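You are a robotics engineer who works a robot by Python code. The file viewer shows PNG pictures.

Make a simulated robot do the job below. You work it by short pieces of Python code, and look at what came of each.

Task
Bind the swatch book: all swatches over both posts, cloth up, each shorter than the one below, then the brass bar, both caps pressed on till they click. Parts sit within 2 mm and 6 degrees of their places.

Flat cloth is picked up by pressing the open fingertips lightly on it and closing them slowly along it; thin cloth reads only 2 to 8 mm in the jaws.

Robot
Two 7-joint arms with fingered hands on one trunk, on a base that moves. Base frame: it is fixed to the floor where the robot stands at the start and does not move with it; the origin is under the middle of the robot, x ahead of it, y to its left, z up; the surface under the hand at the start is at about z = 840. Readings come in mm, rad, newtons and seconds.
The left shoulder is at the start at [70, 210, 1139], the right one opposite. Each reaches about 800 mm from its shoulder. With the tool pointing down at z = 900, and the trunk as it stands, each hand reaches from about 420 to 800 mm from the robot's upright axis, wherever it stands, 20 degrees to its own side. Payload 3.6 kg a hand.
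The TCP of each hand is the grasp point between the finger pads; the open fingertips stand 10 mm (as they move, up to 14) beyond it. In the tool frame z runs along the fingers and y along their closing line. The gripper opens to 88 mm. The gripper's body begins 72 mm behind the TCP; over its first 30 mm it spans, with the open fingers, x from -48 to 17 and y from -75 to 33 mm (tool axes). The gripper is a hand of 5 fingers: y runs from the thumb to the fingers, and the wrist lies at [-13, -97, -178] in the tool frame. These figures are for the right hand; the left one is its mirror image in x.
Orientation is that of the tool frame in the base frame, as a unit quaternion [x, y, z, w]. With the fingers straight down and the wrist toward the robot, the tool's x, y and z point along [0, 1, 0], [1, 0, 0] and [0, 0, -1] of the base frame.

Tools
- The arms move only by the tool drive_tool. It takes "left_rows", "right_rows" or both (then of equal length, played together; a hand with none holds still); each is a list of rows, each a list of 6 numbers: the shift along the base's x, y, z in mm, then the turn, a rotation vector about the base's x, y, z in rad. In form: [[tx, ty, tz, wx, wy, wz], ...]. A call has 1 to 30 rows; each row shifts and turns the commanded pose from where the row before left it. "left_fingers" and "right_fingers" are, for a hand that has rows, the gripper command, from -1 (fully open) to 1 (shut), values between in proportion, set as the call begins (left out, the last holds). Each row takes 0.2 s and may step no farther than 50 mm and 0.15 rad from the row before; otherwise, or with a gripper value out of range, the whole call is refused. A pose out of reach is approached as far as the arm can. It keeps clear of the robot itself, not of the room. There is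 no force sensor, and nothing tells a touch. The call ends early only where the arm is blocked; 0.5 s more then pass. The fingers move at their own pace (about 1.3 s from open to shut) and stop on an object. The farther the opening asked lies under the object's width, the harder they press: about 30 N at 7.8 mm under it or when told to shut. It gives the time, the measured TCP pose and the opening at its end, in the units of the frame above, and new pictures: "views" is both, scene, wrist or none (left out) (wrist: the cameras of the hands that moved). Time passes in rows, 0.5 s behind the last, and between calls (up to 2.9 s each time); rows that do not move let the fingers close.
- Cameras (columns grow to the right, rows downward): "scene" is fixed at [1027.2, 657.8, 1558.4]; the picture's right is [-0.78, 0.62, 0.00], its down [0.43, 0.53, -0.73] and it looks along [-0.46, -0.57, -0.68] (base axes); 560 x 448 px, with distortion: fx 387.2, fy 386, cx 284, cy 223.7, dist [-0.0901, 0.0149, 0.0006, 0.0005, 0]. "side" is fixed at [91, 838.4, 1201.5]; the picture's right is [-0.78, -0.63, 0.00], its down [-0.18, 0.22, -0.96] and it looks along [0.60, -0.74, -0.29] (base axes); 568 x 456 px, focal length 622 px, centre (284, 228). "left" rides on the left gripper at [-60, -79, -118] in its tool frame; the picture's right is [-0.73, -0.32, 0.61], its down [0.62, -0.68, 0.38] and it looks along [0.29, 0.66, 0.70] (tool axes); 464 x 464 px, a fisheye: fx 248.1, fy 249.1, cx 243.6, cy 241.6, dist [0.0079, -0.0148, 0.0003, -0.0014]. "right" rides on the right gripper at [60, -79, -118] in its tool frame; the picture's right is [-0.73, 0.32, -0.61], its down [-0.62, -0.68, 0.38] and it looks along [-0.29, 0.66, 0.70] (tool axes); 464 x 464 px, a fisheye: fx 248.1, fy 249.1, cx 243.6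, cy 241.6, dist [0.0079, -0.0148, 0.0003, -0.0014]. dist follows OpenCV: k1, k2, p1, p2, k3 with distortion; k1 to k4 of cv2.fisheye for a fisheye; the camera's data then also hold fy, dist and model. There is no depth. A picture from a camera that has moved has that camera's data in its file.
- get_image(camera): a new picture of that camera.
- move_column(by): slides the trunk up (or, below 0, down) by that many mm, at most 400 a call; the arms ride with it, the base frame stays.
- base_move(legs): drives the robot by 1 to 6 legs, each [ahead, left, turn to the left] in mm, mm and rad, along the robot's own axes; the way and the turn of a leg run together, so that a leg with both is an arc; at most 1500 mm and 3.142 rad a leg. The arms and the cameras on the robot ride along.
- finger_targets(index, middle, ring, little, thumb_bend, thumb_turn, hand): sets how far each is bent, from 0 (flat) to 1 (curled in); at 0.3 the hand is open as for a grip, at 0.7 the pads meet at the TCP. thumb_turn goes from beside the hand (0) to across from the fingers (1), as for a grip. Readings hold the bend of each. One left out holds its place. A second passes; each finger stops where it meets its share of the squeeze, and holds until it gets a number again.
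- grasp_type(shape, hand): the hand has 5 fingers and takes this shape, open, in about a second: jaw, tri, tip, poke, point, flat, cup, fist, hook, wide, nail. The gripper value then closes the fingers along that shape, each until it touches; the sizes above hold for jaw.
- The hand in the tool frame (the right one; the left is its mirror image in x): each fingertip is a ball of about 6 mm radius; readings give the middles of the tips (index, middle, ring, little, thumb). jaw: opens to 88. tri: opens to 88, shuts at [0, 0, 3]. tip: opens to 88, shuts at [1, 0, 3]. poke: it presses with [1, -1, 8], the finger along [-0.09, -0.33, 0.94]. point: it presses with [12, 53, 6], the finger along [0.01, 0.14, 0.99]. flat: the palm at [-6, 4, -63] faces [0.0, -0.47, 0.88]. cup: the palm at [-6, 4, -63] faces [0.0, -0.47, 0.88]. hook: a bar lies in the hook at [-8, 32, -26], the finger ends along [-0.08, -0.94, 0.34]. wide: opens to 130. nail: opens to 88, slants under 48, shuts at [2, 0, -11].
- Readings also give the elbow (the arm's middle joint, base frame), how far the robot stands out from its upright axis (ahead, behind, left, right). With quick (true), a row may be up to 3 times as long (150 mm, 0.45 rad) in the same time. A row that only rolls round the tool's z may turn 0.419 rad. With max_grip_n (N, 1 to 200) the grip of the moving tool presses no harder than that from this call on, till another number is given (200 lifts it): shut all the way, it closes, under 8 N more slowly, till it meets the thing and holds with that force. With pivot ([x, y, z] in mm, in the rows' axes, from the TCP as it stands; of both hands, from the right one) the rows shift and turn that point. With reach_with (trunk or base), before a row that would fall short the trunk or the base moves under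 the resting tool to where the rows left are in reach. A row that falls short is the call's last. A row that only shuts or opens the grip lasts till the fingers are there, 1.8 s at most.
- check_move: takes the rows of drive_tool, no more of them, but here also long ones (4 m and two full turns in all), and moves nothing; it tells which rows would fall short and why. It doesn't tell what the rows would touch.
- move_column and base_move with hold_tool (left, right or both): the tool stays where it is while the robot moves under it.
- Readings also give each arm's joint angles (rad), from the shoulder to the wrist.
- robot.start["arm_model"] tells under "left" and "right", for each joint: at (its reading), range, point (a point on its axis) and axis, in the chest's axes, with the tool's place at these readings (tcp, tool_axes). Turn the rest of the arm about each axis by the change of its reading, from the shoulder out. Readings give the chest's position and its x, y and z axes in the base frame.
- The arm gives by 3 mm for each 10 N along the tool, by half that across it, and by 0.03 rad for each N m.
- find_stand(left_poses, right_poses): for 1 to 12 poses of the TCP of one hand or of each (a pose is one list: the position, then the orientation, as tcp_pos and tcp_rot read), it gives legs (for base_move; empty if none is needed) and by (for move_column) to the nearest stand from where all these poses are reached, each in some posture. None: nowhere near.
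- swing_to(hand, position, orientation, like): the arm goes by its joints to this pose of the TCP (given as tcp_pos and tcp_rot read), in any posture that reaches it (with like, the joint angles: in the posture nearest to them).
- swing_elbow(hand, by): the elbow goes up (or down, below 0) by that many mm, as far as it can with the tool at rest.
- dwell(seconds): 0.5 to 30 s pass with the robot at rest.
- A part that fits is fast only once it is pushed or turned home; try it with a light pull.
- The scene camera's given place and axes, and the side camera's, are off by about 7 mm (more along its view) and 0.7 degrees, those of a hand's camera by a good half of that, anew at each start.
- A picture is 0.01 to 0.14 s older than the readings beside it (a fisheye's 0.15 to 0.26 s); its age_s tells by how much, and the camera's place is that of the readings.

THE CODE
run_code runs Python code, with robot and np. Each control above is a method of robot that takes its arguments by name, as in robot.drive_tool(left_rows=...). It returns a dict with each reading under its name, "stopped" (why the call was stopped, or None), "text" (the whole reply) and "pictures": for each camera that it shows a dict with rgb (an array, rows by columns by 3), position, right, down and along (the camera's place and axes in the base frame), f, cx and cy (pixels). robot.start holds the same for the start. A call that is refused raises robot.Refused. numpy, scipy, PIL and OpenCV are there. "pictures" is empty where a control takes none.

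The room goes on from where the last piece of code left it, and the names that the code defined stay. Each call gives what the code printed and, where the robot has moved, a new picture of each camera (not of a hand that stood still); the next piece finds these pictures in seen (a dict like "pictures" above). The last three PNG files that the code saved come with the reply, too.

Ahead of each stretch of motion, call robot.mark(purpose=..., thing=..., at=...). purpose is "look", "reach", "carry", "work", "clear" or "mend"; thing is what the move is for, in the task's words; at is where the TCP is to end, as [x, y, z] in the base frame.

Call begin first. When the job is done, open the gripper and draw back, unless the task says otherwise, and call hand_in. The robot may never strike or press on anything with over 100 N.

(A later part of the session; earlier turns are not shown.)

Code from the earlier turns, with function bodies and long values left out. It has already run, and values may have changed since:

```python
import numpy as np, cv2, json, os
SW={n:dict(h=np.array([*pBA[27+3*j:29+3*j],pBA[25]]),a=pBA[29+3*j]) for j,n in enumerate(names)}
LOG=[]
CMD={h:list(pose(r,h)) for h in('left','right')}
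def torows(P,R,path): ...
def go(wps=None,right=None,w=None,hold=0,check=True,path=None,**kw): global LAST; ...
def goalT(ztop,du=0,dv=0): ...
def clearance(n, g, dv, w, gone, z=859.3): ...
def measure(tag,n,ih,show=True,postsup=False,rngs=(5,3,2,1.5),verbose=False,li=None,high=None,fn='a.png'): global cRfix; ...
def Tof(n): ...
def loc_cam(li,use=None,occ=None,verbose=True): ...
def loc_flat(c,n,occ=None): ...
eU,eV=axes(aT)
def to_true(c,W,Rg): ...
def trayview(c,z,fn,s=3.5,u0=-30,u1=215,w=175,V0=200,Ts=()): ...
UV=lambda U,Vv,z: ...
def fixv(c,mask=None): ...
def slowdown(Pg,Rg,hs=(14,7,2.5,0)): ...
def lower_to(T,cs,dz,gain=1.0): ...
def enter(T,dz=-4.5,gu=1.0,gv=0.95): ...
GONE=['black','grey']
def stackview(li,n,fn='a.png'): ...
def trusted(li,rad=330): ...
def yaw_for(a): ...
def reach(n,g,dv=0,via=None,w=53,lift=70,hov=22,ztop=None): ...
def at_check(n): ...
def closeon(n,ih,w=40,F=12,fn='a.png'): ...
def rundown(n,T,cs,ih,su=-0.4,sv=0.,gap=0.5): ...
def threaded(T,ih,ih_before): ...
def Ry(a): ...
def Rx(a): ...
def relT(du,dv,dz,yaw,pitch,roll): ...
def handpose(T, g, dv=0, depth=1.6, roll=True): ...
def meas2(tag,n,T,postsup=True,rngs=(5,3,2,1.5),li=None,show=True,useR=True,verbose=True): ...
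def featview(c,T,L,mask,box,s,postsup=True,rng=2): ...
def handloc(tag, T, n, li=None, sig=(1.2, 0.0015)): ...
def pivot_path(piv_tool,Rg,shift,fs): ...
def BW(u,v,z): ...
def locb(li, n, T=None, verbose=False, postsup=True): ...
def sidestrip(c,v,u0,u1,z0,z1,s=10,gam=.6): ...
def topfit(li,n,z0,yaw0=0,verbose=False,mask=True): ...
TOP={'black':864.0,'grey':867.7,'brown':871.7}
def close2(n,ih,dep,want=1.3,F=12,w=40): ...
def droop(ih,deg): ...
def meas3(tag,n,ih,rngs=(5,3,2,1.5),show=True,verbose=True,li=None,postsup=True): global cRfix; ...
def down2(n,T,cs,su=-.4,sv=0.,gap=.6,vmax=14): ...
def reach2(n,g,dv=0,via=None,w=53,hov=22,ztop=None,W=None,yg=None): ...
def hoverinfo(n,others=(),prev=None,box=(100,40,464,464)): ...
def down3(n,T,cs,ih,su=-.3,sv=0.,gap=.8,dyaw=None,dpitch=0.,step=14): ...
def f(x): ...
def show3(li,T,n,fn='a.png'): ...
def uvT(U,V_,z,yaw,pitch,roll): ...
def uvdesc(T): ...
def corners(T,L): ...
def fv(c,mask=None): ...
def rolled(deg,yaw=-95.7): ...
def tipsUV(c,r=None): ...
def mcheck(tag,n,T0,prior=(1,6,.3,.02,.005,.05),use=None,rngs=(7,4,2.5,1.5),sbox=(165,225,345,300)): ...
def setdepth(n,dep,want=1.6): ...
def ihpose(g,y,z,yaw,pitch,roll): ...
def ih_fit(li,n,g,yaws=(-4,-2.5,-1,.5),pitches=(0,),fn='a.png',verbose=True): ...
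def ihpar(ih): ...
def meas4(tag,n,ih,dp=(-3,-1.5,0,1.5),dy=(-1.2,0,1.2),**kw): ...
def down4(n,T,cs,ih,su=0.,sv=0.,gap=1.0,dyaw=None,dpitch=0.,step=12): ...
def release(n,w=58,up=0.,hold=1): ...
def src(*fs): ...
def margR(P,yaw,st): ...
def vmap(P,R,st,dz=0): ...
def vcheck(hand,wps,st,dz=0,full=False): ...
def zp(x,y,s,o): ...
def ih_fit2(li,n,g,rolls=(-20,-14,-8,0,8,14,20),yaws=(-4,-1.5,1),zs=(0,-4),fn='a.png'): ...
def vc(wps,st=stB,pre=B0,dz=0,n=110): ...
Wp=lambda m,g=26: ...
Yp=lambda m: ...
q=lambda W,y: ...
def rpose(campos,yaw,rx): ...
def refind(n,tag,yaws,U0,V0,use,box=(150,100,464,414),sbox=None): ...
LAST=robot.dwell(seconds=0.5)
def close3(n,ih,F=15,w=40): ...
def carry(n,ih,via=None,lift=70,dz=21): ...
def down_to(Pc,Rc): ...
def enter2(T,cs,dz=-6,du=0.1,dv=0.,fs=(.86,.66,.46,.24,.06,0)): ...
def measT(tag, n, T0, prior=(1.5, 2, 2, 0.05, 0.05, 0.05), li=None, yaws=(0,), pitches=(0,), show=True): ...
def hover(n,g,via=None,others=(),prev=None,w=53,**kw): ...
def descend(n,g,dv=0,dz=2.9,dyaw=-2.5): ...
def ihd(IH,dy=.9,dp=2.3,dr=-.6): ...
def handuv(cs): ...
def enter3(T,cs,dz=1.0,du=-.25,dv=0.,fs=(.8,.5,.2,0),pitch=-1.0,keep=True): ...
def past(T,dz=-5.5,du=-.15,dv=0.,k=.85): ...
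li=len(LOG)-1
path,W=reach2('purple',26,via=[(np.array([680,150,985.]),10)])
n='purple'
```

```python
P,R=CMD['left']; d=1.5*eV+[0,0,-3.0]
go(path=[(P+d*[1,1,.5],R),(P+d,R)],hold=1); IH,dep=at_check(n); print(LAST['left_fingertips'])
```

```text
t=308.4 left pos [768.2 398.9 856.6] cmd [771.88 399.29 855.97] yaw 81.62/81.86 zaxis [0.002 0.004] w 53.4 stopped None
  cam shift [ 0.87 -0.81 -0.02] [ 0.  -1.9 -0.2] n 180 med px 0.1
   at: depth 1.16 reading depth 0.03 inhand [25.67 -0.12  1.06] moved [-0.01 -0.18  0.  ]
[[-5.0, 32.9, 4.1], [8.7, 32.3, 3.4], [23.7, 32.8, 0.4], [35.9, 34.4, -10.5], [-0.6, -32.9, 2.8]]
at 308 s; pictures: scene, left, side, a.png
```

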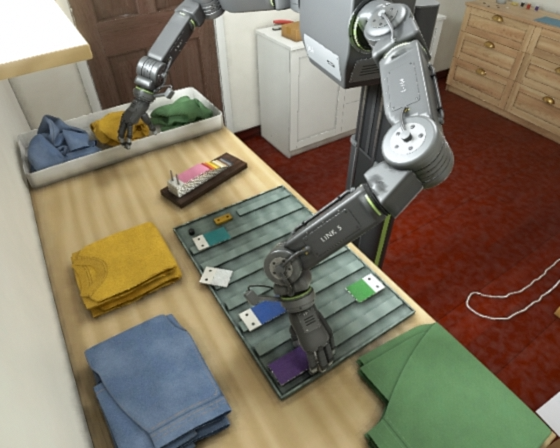

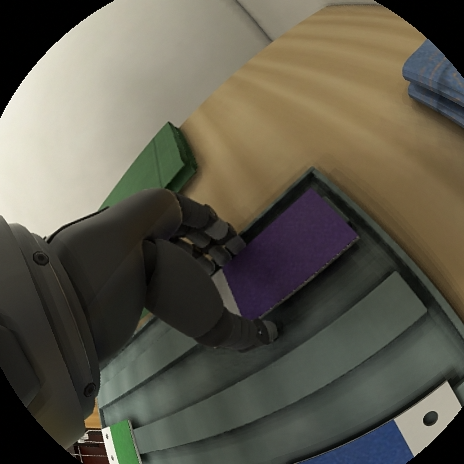

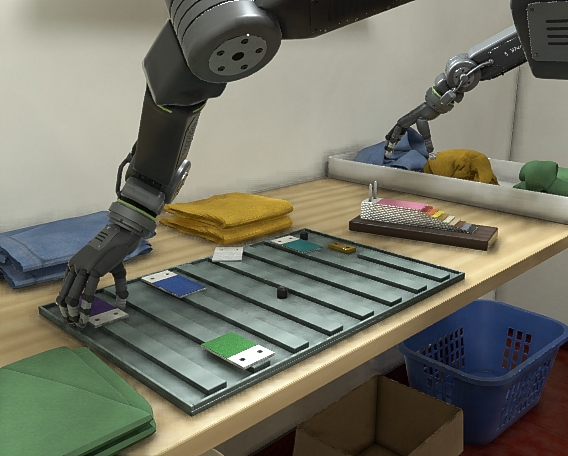

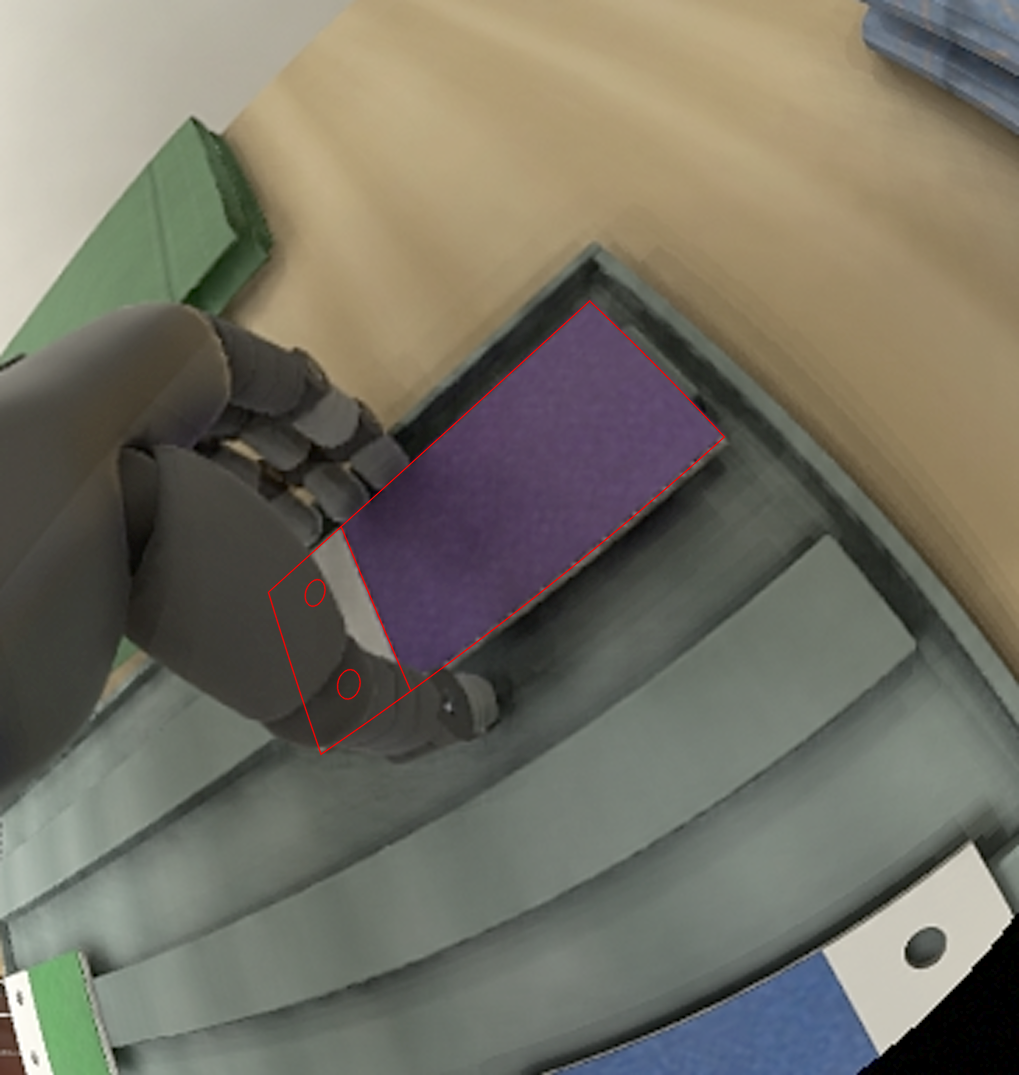

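```python
P,R=CMD['left']; d=0.6*eV+[0,0,1.7]
go(path=[(P+d,R)],hold=1); IH,dep=at_check(n)
```

```text
t=309.2 left pos [771.3 400.4 859.1] cmd [771.94 399.89 857.67] yaw 81.62/81.86 zaxis [0.002 0.004] w 53.4 stopped None
  cam shift [ 1.24  0.99 -1.23] [ 0.1 -2.3 -0.2] n 175 med px 0.09
   at: depth 1.67 reading depth 2.53 inhand [25.66 -1.12  1.6 ] moved [ 0.01 -0.13  0.  ]
at 309 s; pictures: scene, side, a.png
```

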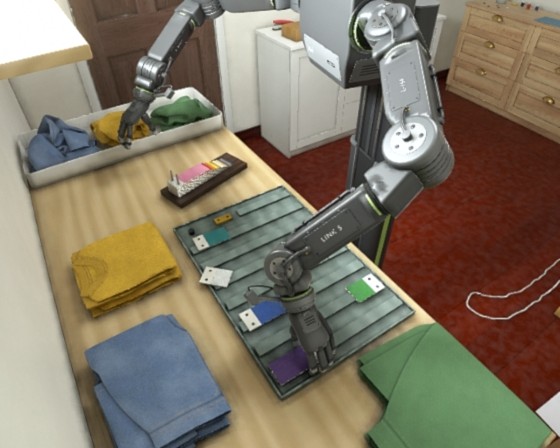

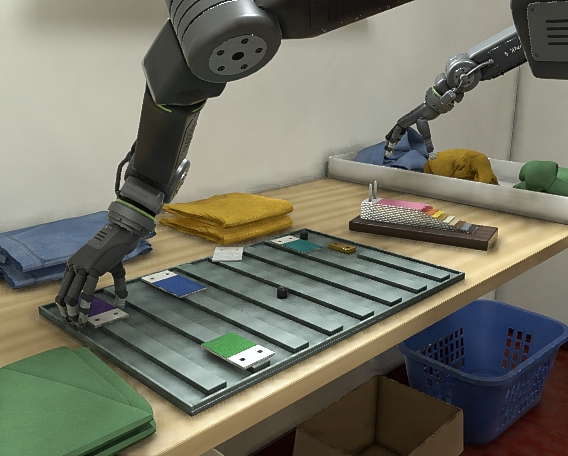

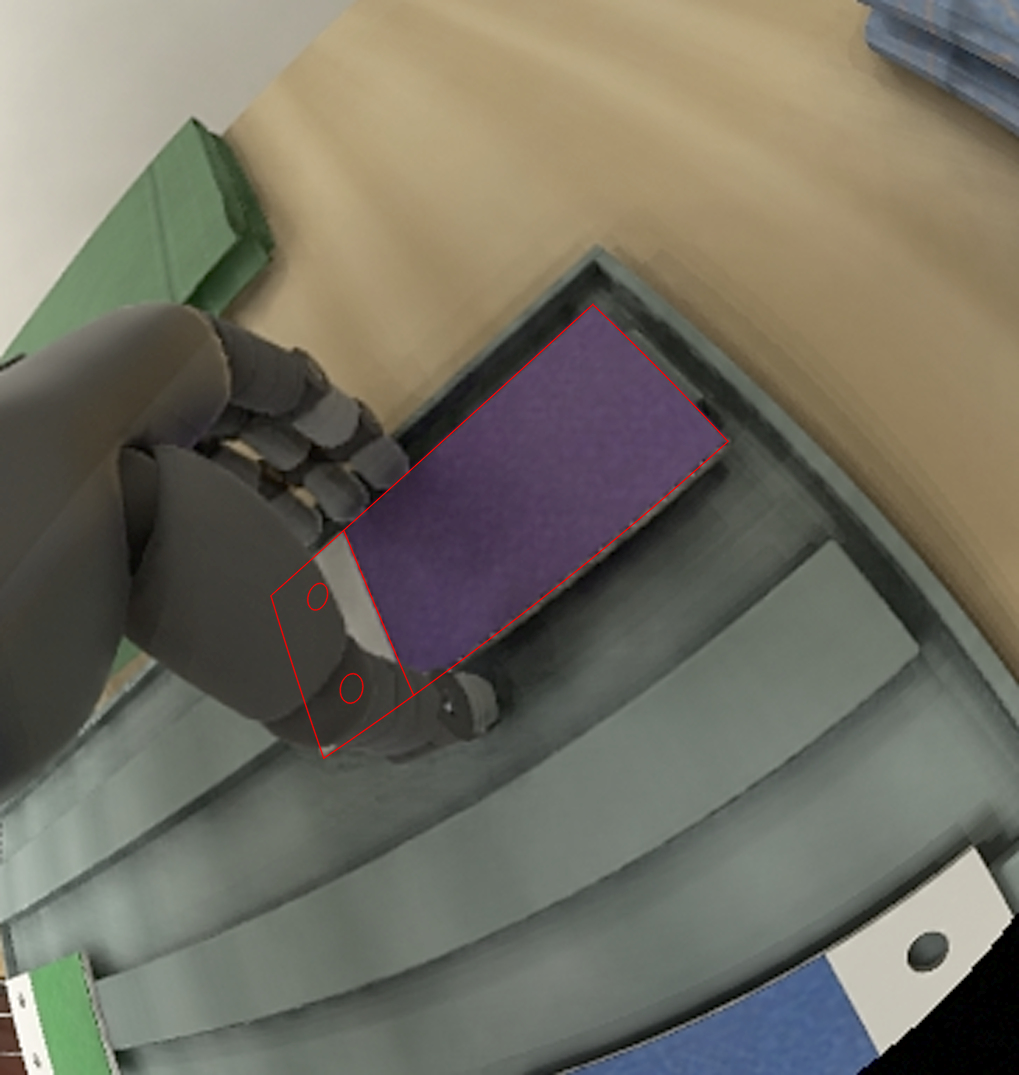

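```python
IH=close3(n,IH)
```

```text
t=310.9 left pos [771.  400.5 859.2] cmd [771.94 399.89 857.67] yaw 81.62/81.86 zaxis [0.002 0.004] w 42.3 stopped None
[[-5.0, 28.1, 3.5], [10.5, 26.4, 2.6], [23.1, 26.7, 0.1], [35.0, 23.7, -9.6], [0.4, -28.6, 2.2]]
score 53 inhand [23.87 -3.15 -1.44] yaw,pitch,roll [-5.59 -1.14 -2.79] at grip y,z [-0.82 -0.96] w 42.3
at 311 s; pictures: scene, left, side, a.png
```

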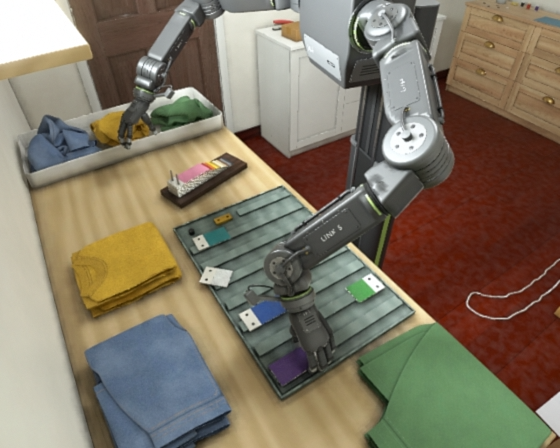

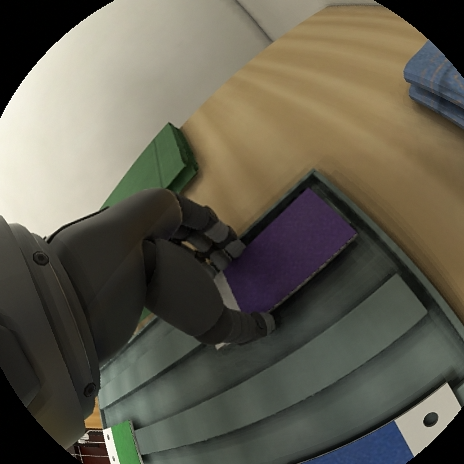

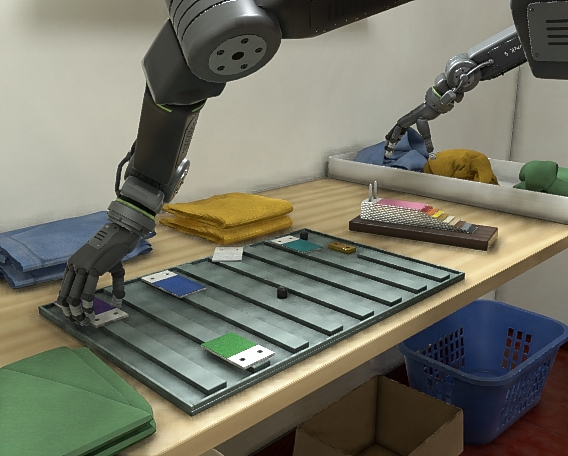

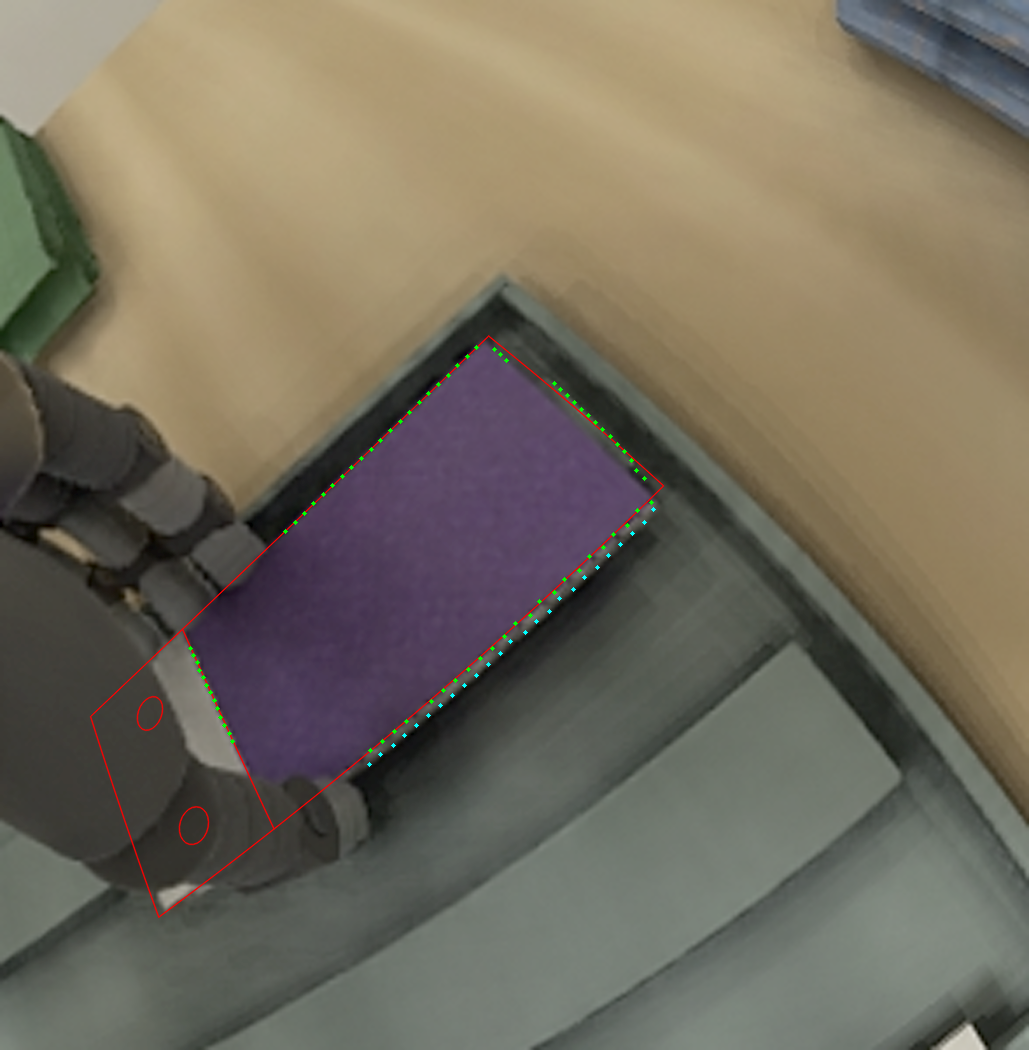

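```python
IHd=ihpose(26.0,-.3,1.5,-3.6,2.6,2.7); print(ihpar(IHd))
carry(n,IHd,via=[(np.array([680,150,985.]),10)],dz=12)
T,cs,IH=meas4('high',n,IHd,dp=(-4,-2,0,2)); handuv(cs)
```

```text
[-3.594  2.599 -2.696]
t=317.9 left pos [ 700.3 -224.1  946.6] cmd [ 700.85 -225.36  946.51] yaw -83.18/-83.15 zaxis [ 0.052 -0.041] w 42.4 stopped None
score 61 inhand [25.72 -0.55  5.54] yaw,pitch,roll [-3.55  7.92 -2.88] at grip y,z [1.04 1.98] w 42.4
  view 0 shift [ 0.42 -2.44 -0.4 ] [-0.3  0.2 -0.2] {0: (24, -0.46), 1: (20, 0.01), 3: (14, -0.13), 4: (22, -0.22), 6: (24, 0.42)} posts  board (50, 0.03)
  view 1 shift [0.03 0.06 0.07] [ 0. -0.  0.] {1: (8, -0.21), 7: (11, 0.23)} posts (4, 0.84) board 
  sigma [0.32 0.35 0.32] [0.37 0.31 0.29] {}
high rel [-0.24 -0.59  9.13 -0.66 -5.66  0.23] | track uvz [-0.1   0.38  0.6 ] [-1.1 -1.2  0.2] | inhand [25.78 -0.31  5.85] [-3.26  8.31 -2.97] at grip y,z [1.15 2.11] w 42.4
hand uvz vision [-26.24   0.97 947.11] reading-vision [-0.21  0.96 -0.51]
at 318 s; pictures: scene, left, side, a.png
```

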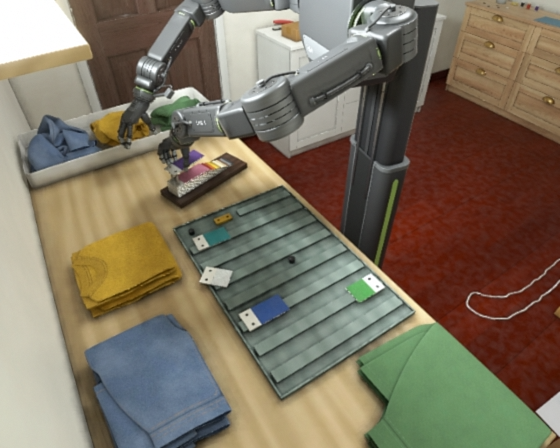

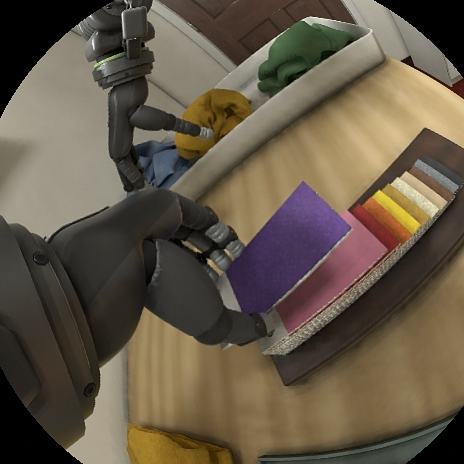

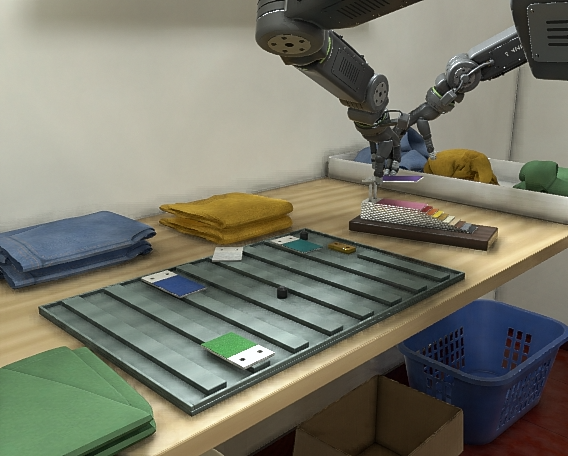

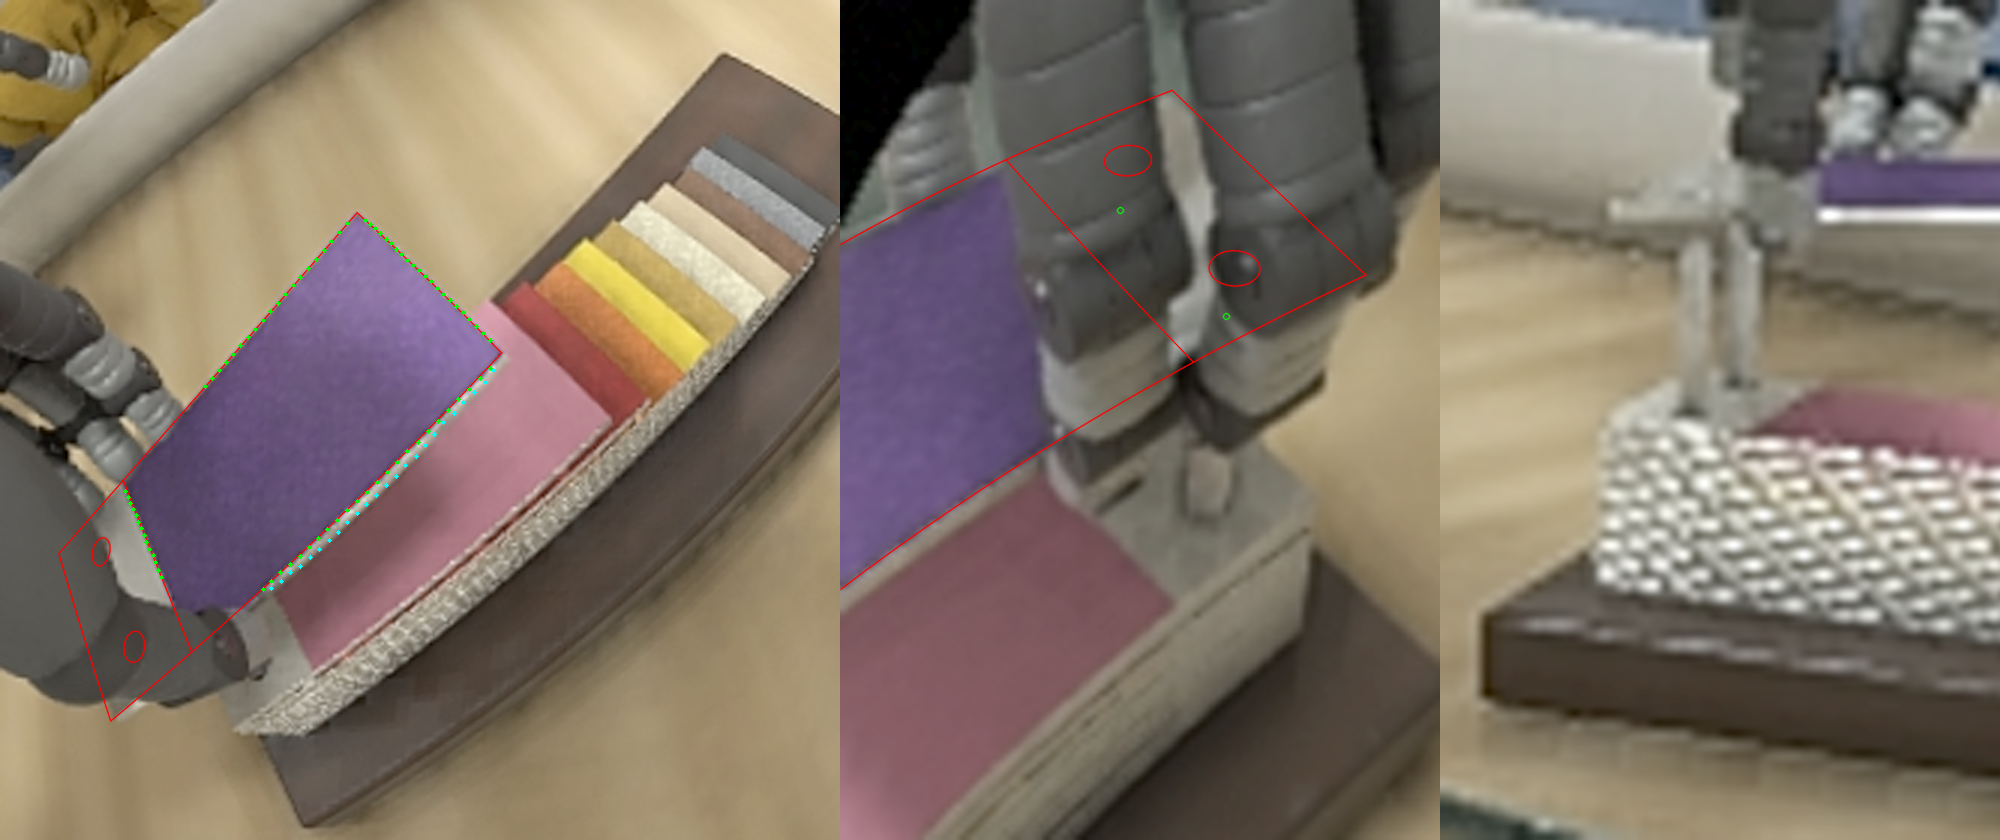

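```python
enter3(T,cs,dz=1.3,dv=-.2,pitch=-2.0)
T,cs,IH=meas4('in',n,IH,dp=(-8,-5,-2.5,0,2)); handuv(cs)
```

```text
t=319.2 left pos [ 699.8 -224.3  937.9] cmd [ 700.53 -225.02  937.01] yaw -83.37/-83.30 zaxis [ 0.118 -0.031] w 42.4 stopped None
score 68 inhand [25.79 -0.52  5.68] yaw,pitch,roll [-3.73  7.69 -2.66] at grip y,z [1.16 2.22] w 42.4
  view 0 shift [ 0.63 -1.1   0.67] [-0.3 -0.2 -0.1] {0: (24, -0.36), 1: (20, 0.01), 3: (14, -0.01), 4: (22, -0.01), 6: (24, 0.31)} posts  board (52, 0.04)
  view 1 shift [ 0.01 -0.06 -0.04] [-0. -0.  0.] {1: (7, -0.1), 7: (10, 0.22)} posts  board 
  sigma [0.31 0.39 0.34] [0.38 0.38 0.35] {}
in rel [-1.18  0.75  1.85 -0.54 -1.8   0.03] | track uvz [-1.01  1.11  0.95] [-3.4 -1.8 -0.9] | inhand [25.77 -0.55  5.65] [-3.43  8.11 -2.93] at grip y,z [0.99 2.01] w 42.4
hand uvz vision [-27.4    2.1  937.96] reading-vision [ 0.42 -0.27 -0.06]
at 319 s; pictures: scene, left, side, a.png
```

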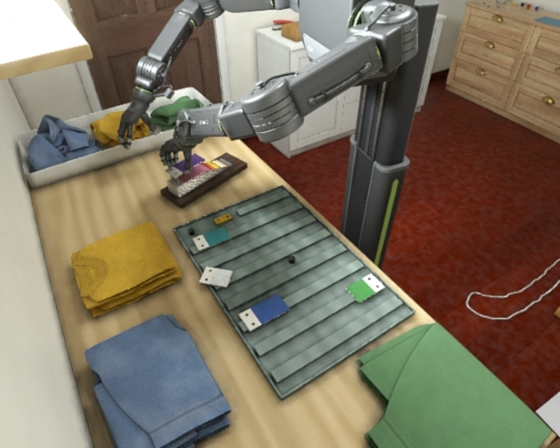

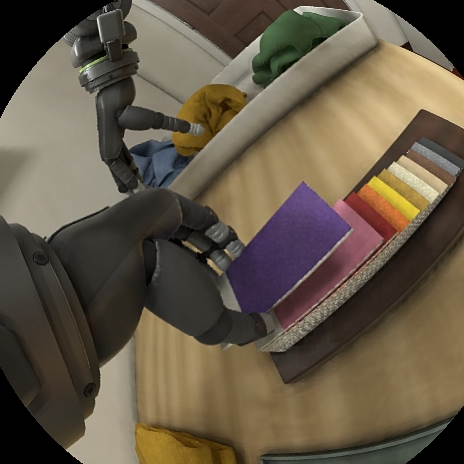

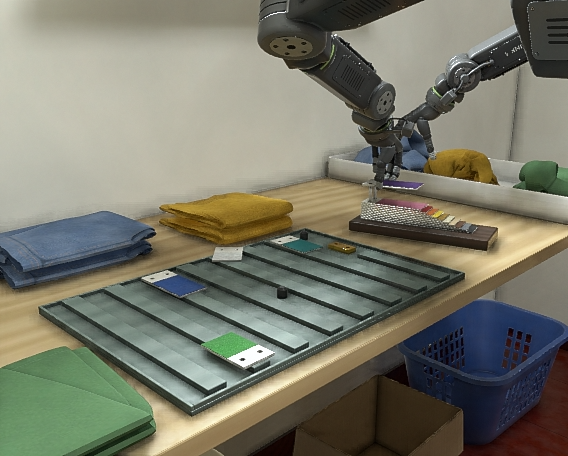

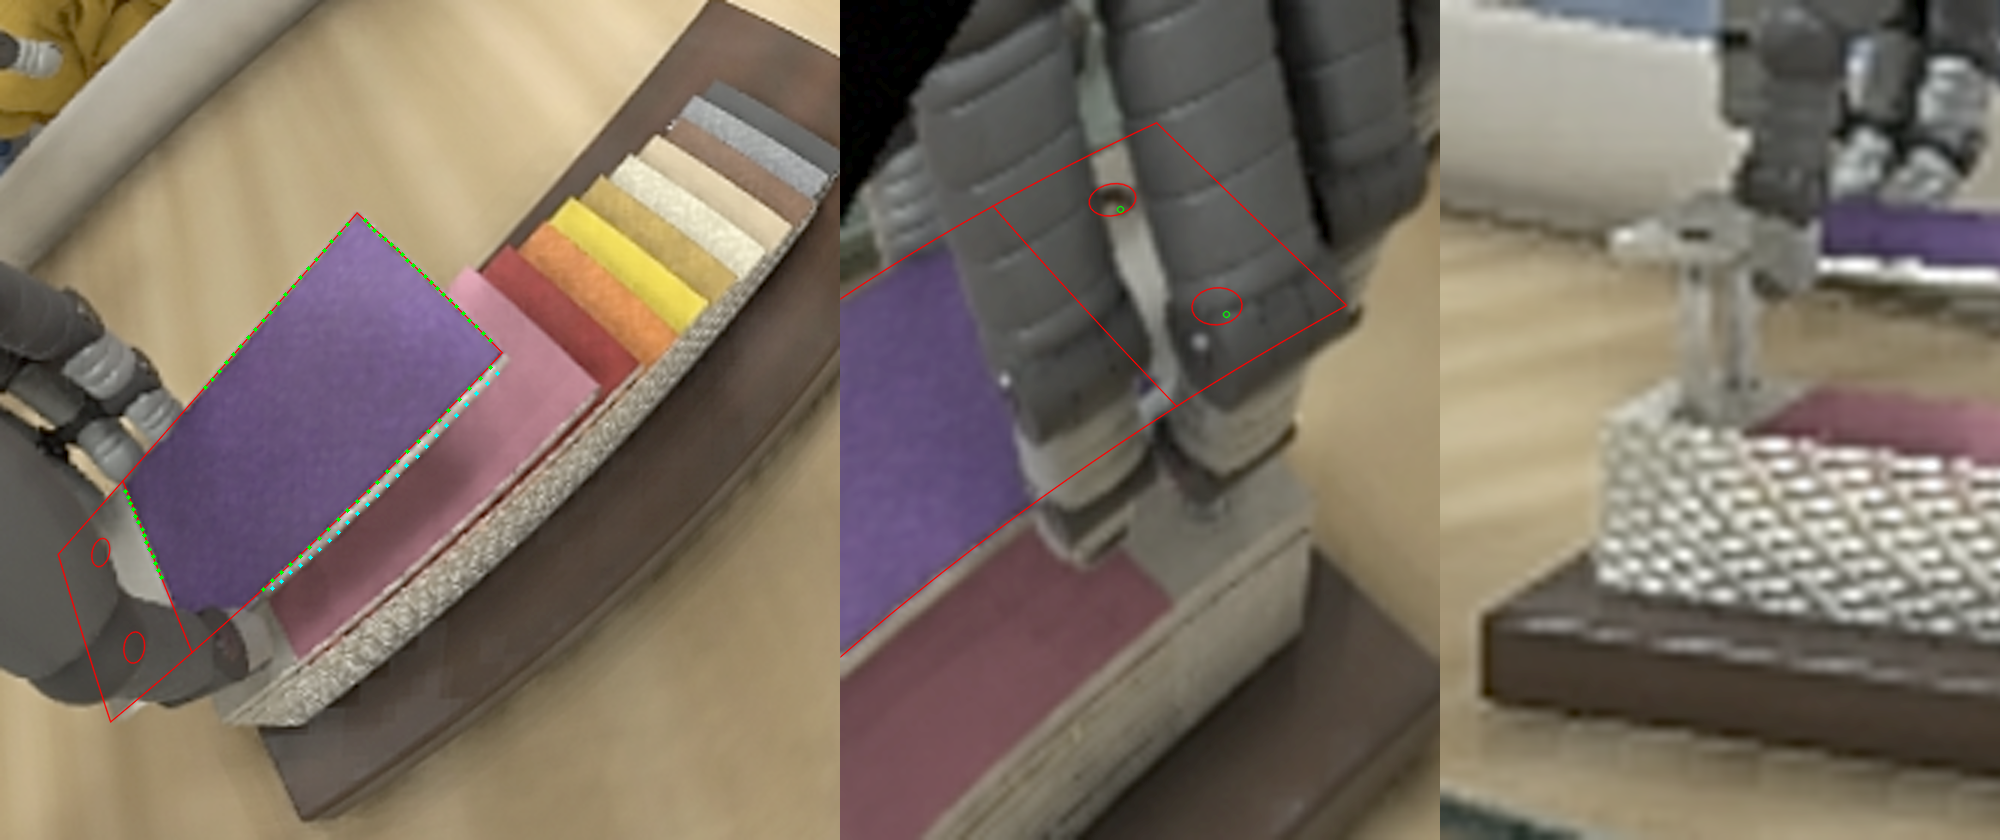

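```python
past(T)
T,cs,IH=meas4('in2',n,IH,dp=(-12,-8,-5,-2.5,0,2)); handuv(cs)
```

```text
t=320.6 left pos [ 699.8 -226.1  931.5] cmd [ 701.51 -225.48  929.66] yaw -83.37/-83.30 zaxis [ 0.118 -0.031] w 41.9 stopped None
score 66 inhand [25.57 -0.39  5.85] yaw,pitch,roll [-3.15  8.43 -2.49] at grip y,z [1.02 2.09] w 41.9
  view 0 shift [ 1.26 -1.35 -0.32] [-0.5 -0.2  0.8] {0: (24, -0.33), 1: (20, -0.0), 3: (14, 0.02), 4: (22, -0.08), 6: (24, 0.27)} posts  board (54, 0.04)
  view 1 shift [ 0.01 -0.06 -0.04] [-0. -0.  0.] {1: (9, -0.13), 7: (9, 0.16)} posts  board 
  sigma [0.3  0.4  0.33] [0.38 0.36 0.34] {}
in2 rel [ 0.02 -0.71 -5.69 -0.98 -2.39 -0.18] | track uvz [-0.5   0.42  1.01] [-3.1 -1.  -0.5] | inhand [25.57 -0.41  5.86] [-2.99  8.69 -2.64] at grip y,z [0.93 1.99] w 41.9
hand uvz vision [-26.01   0.77 930.67] reading-vision [-1.3  -0.71  0.83]
at 321 s; pictures: scene, left, side, a.png
```

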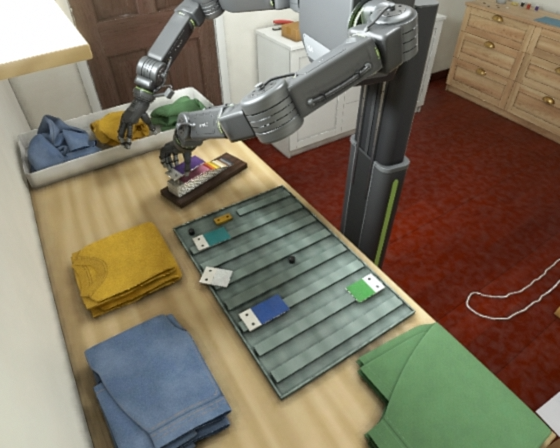

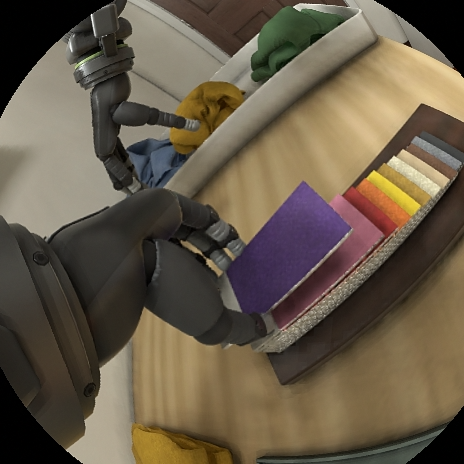

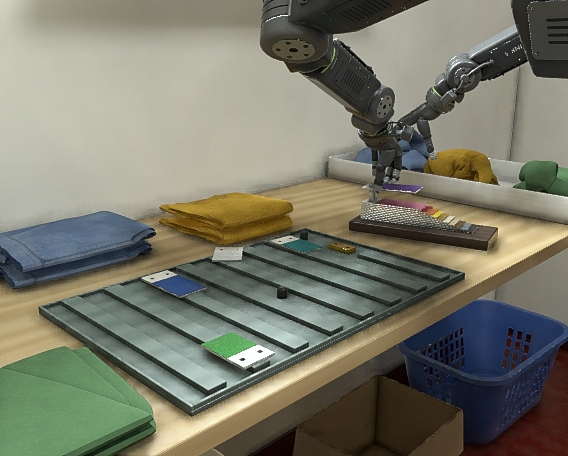

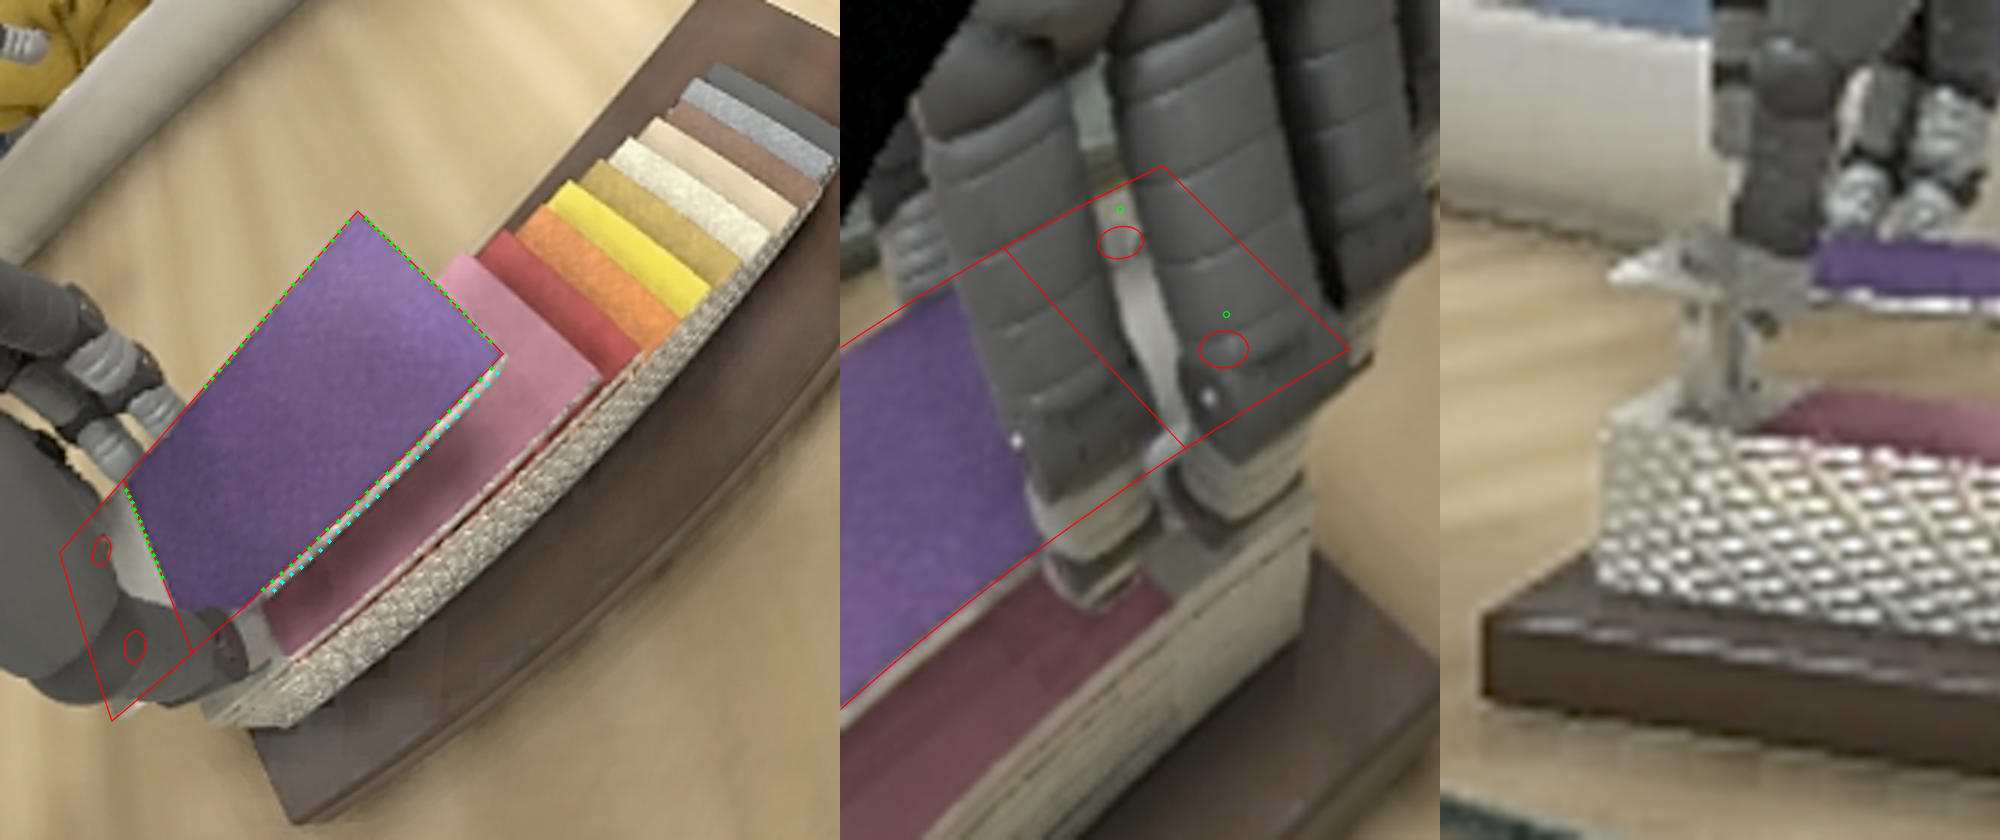

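```python
down4(n,T,cs,IH,su=0,sv=.5,gap=1.0,dyaw=0.9)
T,cs,IH=meas4('down',n,IH,dp=(-7,-4,-2,0,2))
```

```text
down by 23.5
t=321.9 left pos [ 699.8 -225.   907.1] cmd [ 701.47 -225.4   906.17] yaw -82.44/-82.40 zaxis [ 0.116 -0.026] w 42.1 stopped None
score 54 inhand [25.73 -0.42  5.79] yaw,pitch,roll [-1.72  9.02 -2.18] at grip y,z [0.35 1.74] w 42.1
  view 0 shift [ 0.46 -1.52 -0.77] [ 0.6 -0.3 -0.9] {0: (23, 0.17), 1: (20, -0.03), 3: (13, 0.08), 4: (22, 0.07), 6: (24, -1.53)} posts  board (50, 0.05)
  view 1 shift [-0.02  0.19  0.09] [ 0.  0. -0.] {0: (3, -0.08), 1: (3, -1.27), 7: (11, -0.15)} posts  board 
  sigma [0.3  0.4  0.32] [0.4  0.4  0.34] {}
down rel [  0.25   0.8  -30.62  -1.63  -2.94  -4.59] | track uvz [-0.47  0.47  0.3 ] [ 0.5  1.  -0.2] | inhand [25.65 -1.39  6.53] [-1.44  9.21  2.1 ] at grip y,z [-0.75  2.41] w 42.1
at 322 s; pictures: scene, left, side, a.png
```

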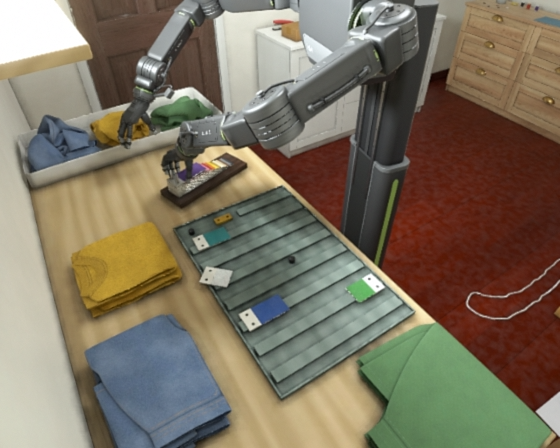

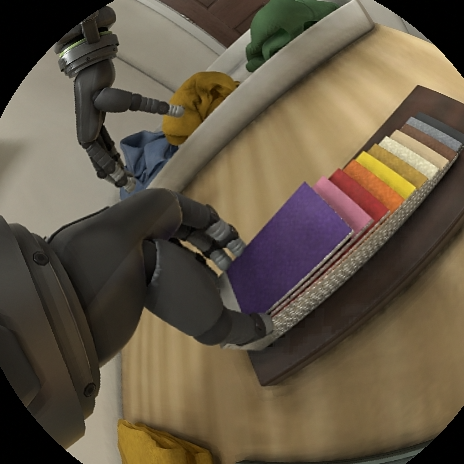

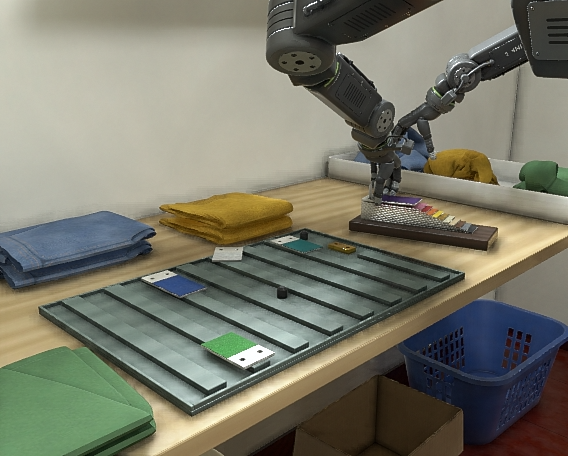

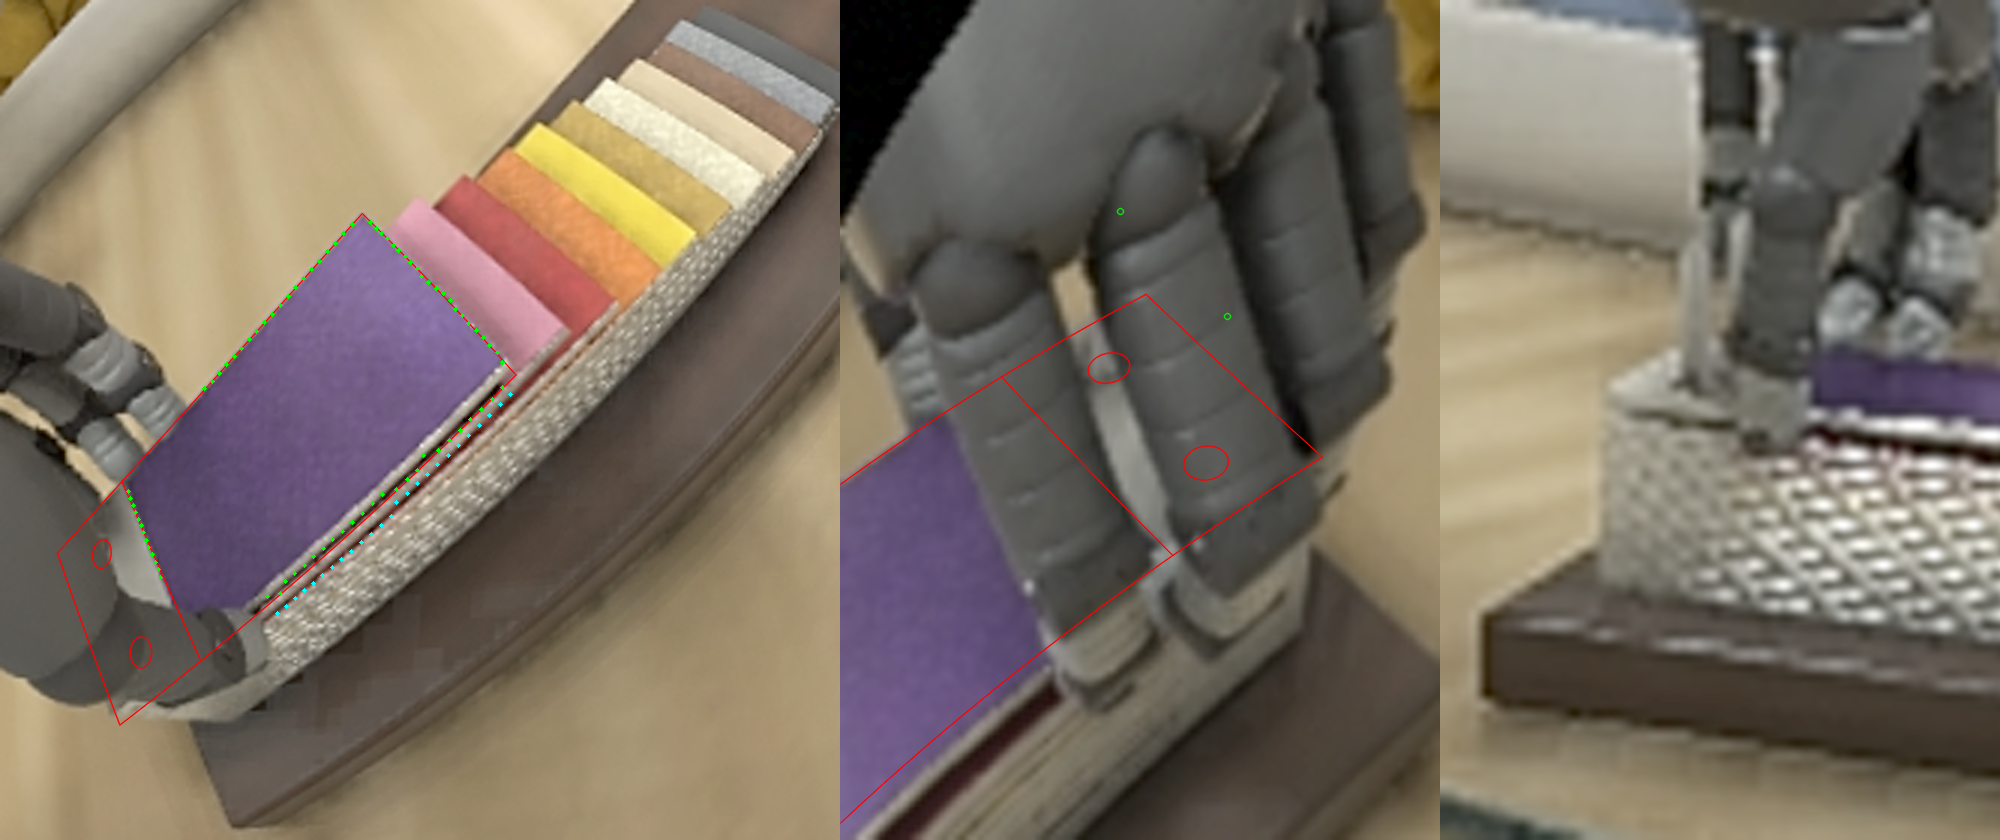

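```python
release('purple',hold=2); li=len(LOG)-1
T,cs=locb(li,'purple',goalT(TOP['purple']))
path,W=reach2('blue',26,yg=yaw_for(SW['blue']['a'])-2.5); path2=path+[(W-[0,0,2],path[-1][1])]
print(len(path),robot.check_move(left_rows=torows(*CMD['left'],path2[:30]))['text'][:300])
print(uvdesc(Tof('blue')),clearance('blue',26,0,53,GONE))
```

```text
t=323.4 left pos [ 699.6 -224.5  907.1] cmd [ 701.47 -225.4   906.17] yaw -82.44/-82.40 zaxis [ 0.116 -0.026] w 58.3 stopped None
top [ -0.31  -0.5  -33.32  -0.1    0.09   0.09] hand uvz [-25.85   1.25 906.04] track [-0.46  0.73 -0.13]
18 every row is in reach
left fingertips at the last pose, as now bent (base frame): [[770.0, 233.0, 853.0], [784.0, 231.0, 852.0], [799.0, 229.0, 856.0], [809.0, 225.0, 867.0], [785.0, 303.0, 853.0]]
[776.76 342.23 856.57   0.15   0.     0.  ] ([(73.6, 'white'), (68.4, 'white'), (65.2, 'white'), (99, '')], 'own', 2.1, 2.1)
at 323 s; pictures: scene, left, side, a.png
```

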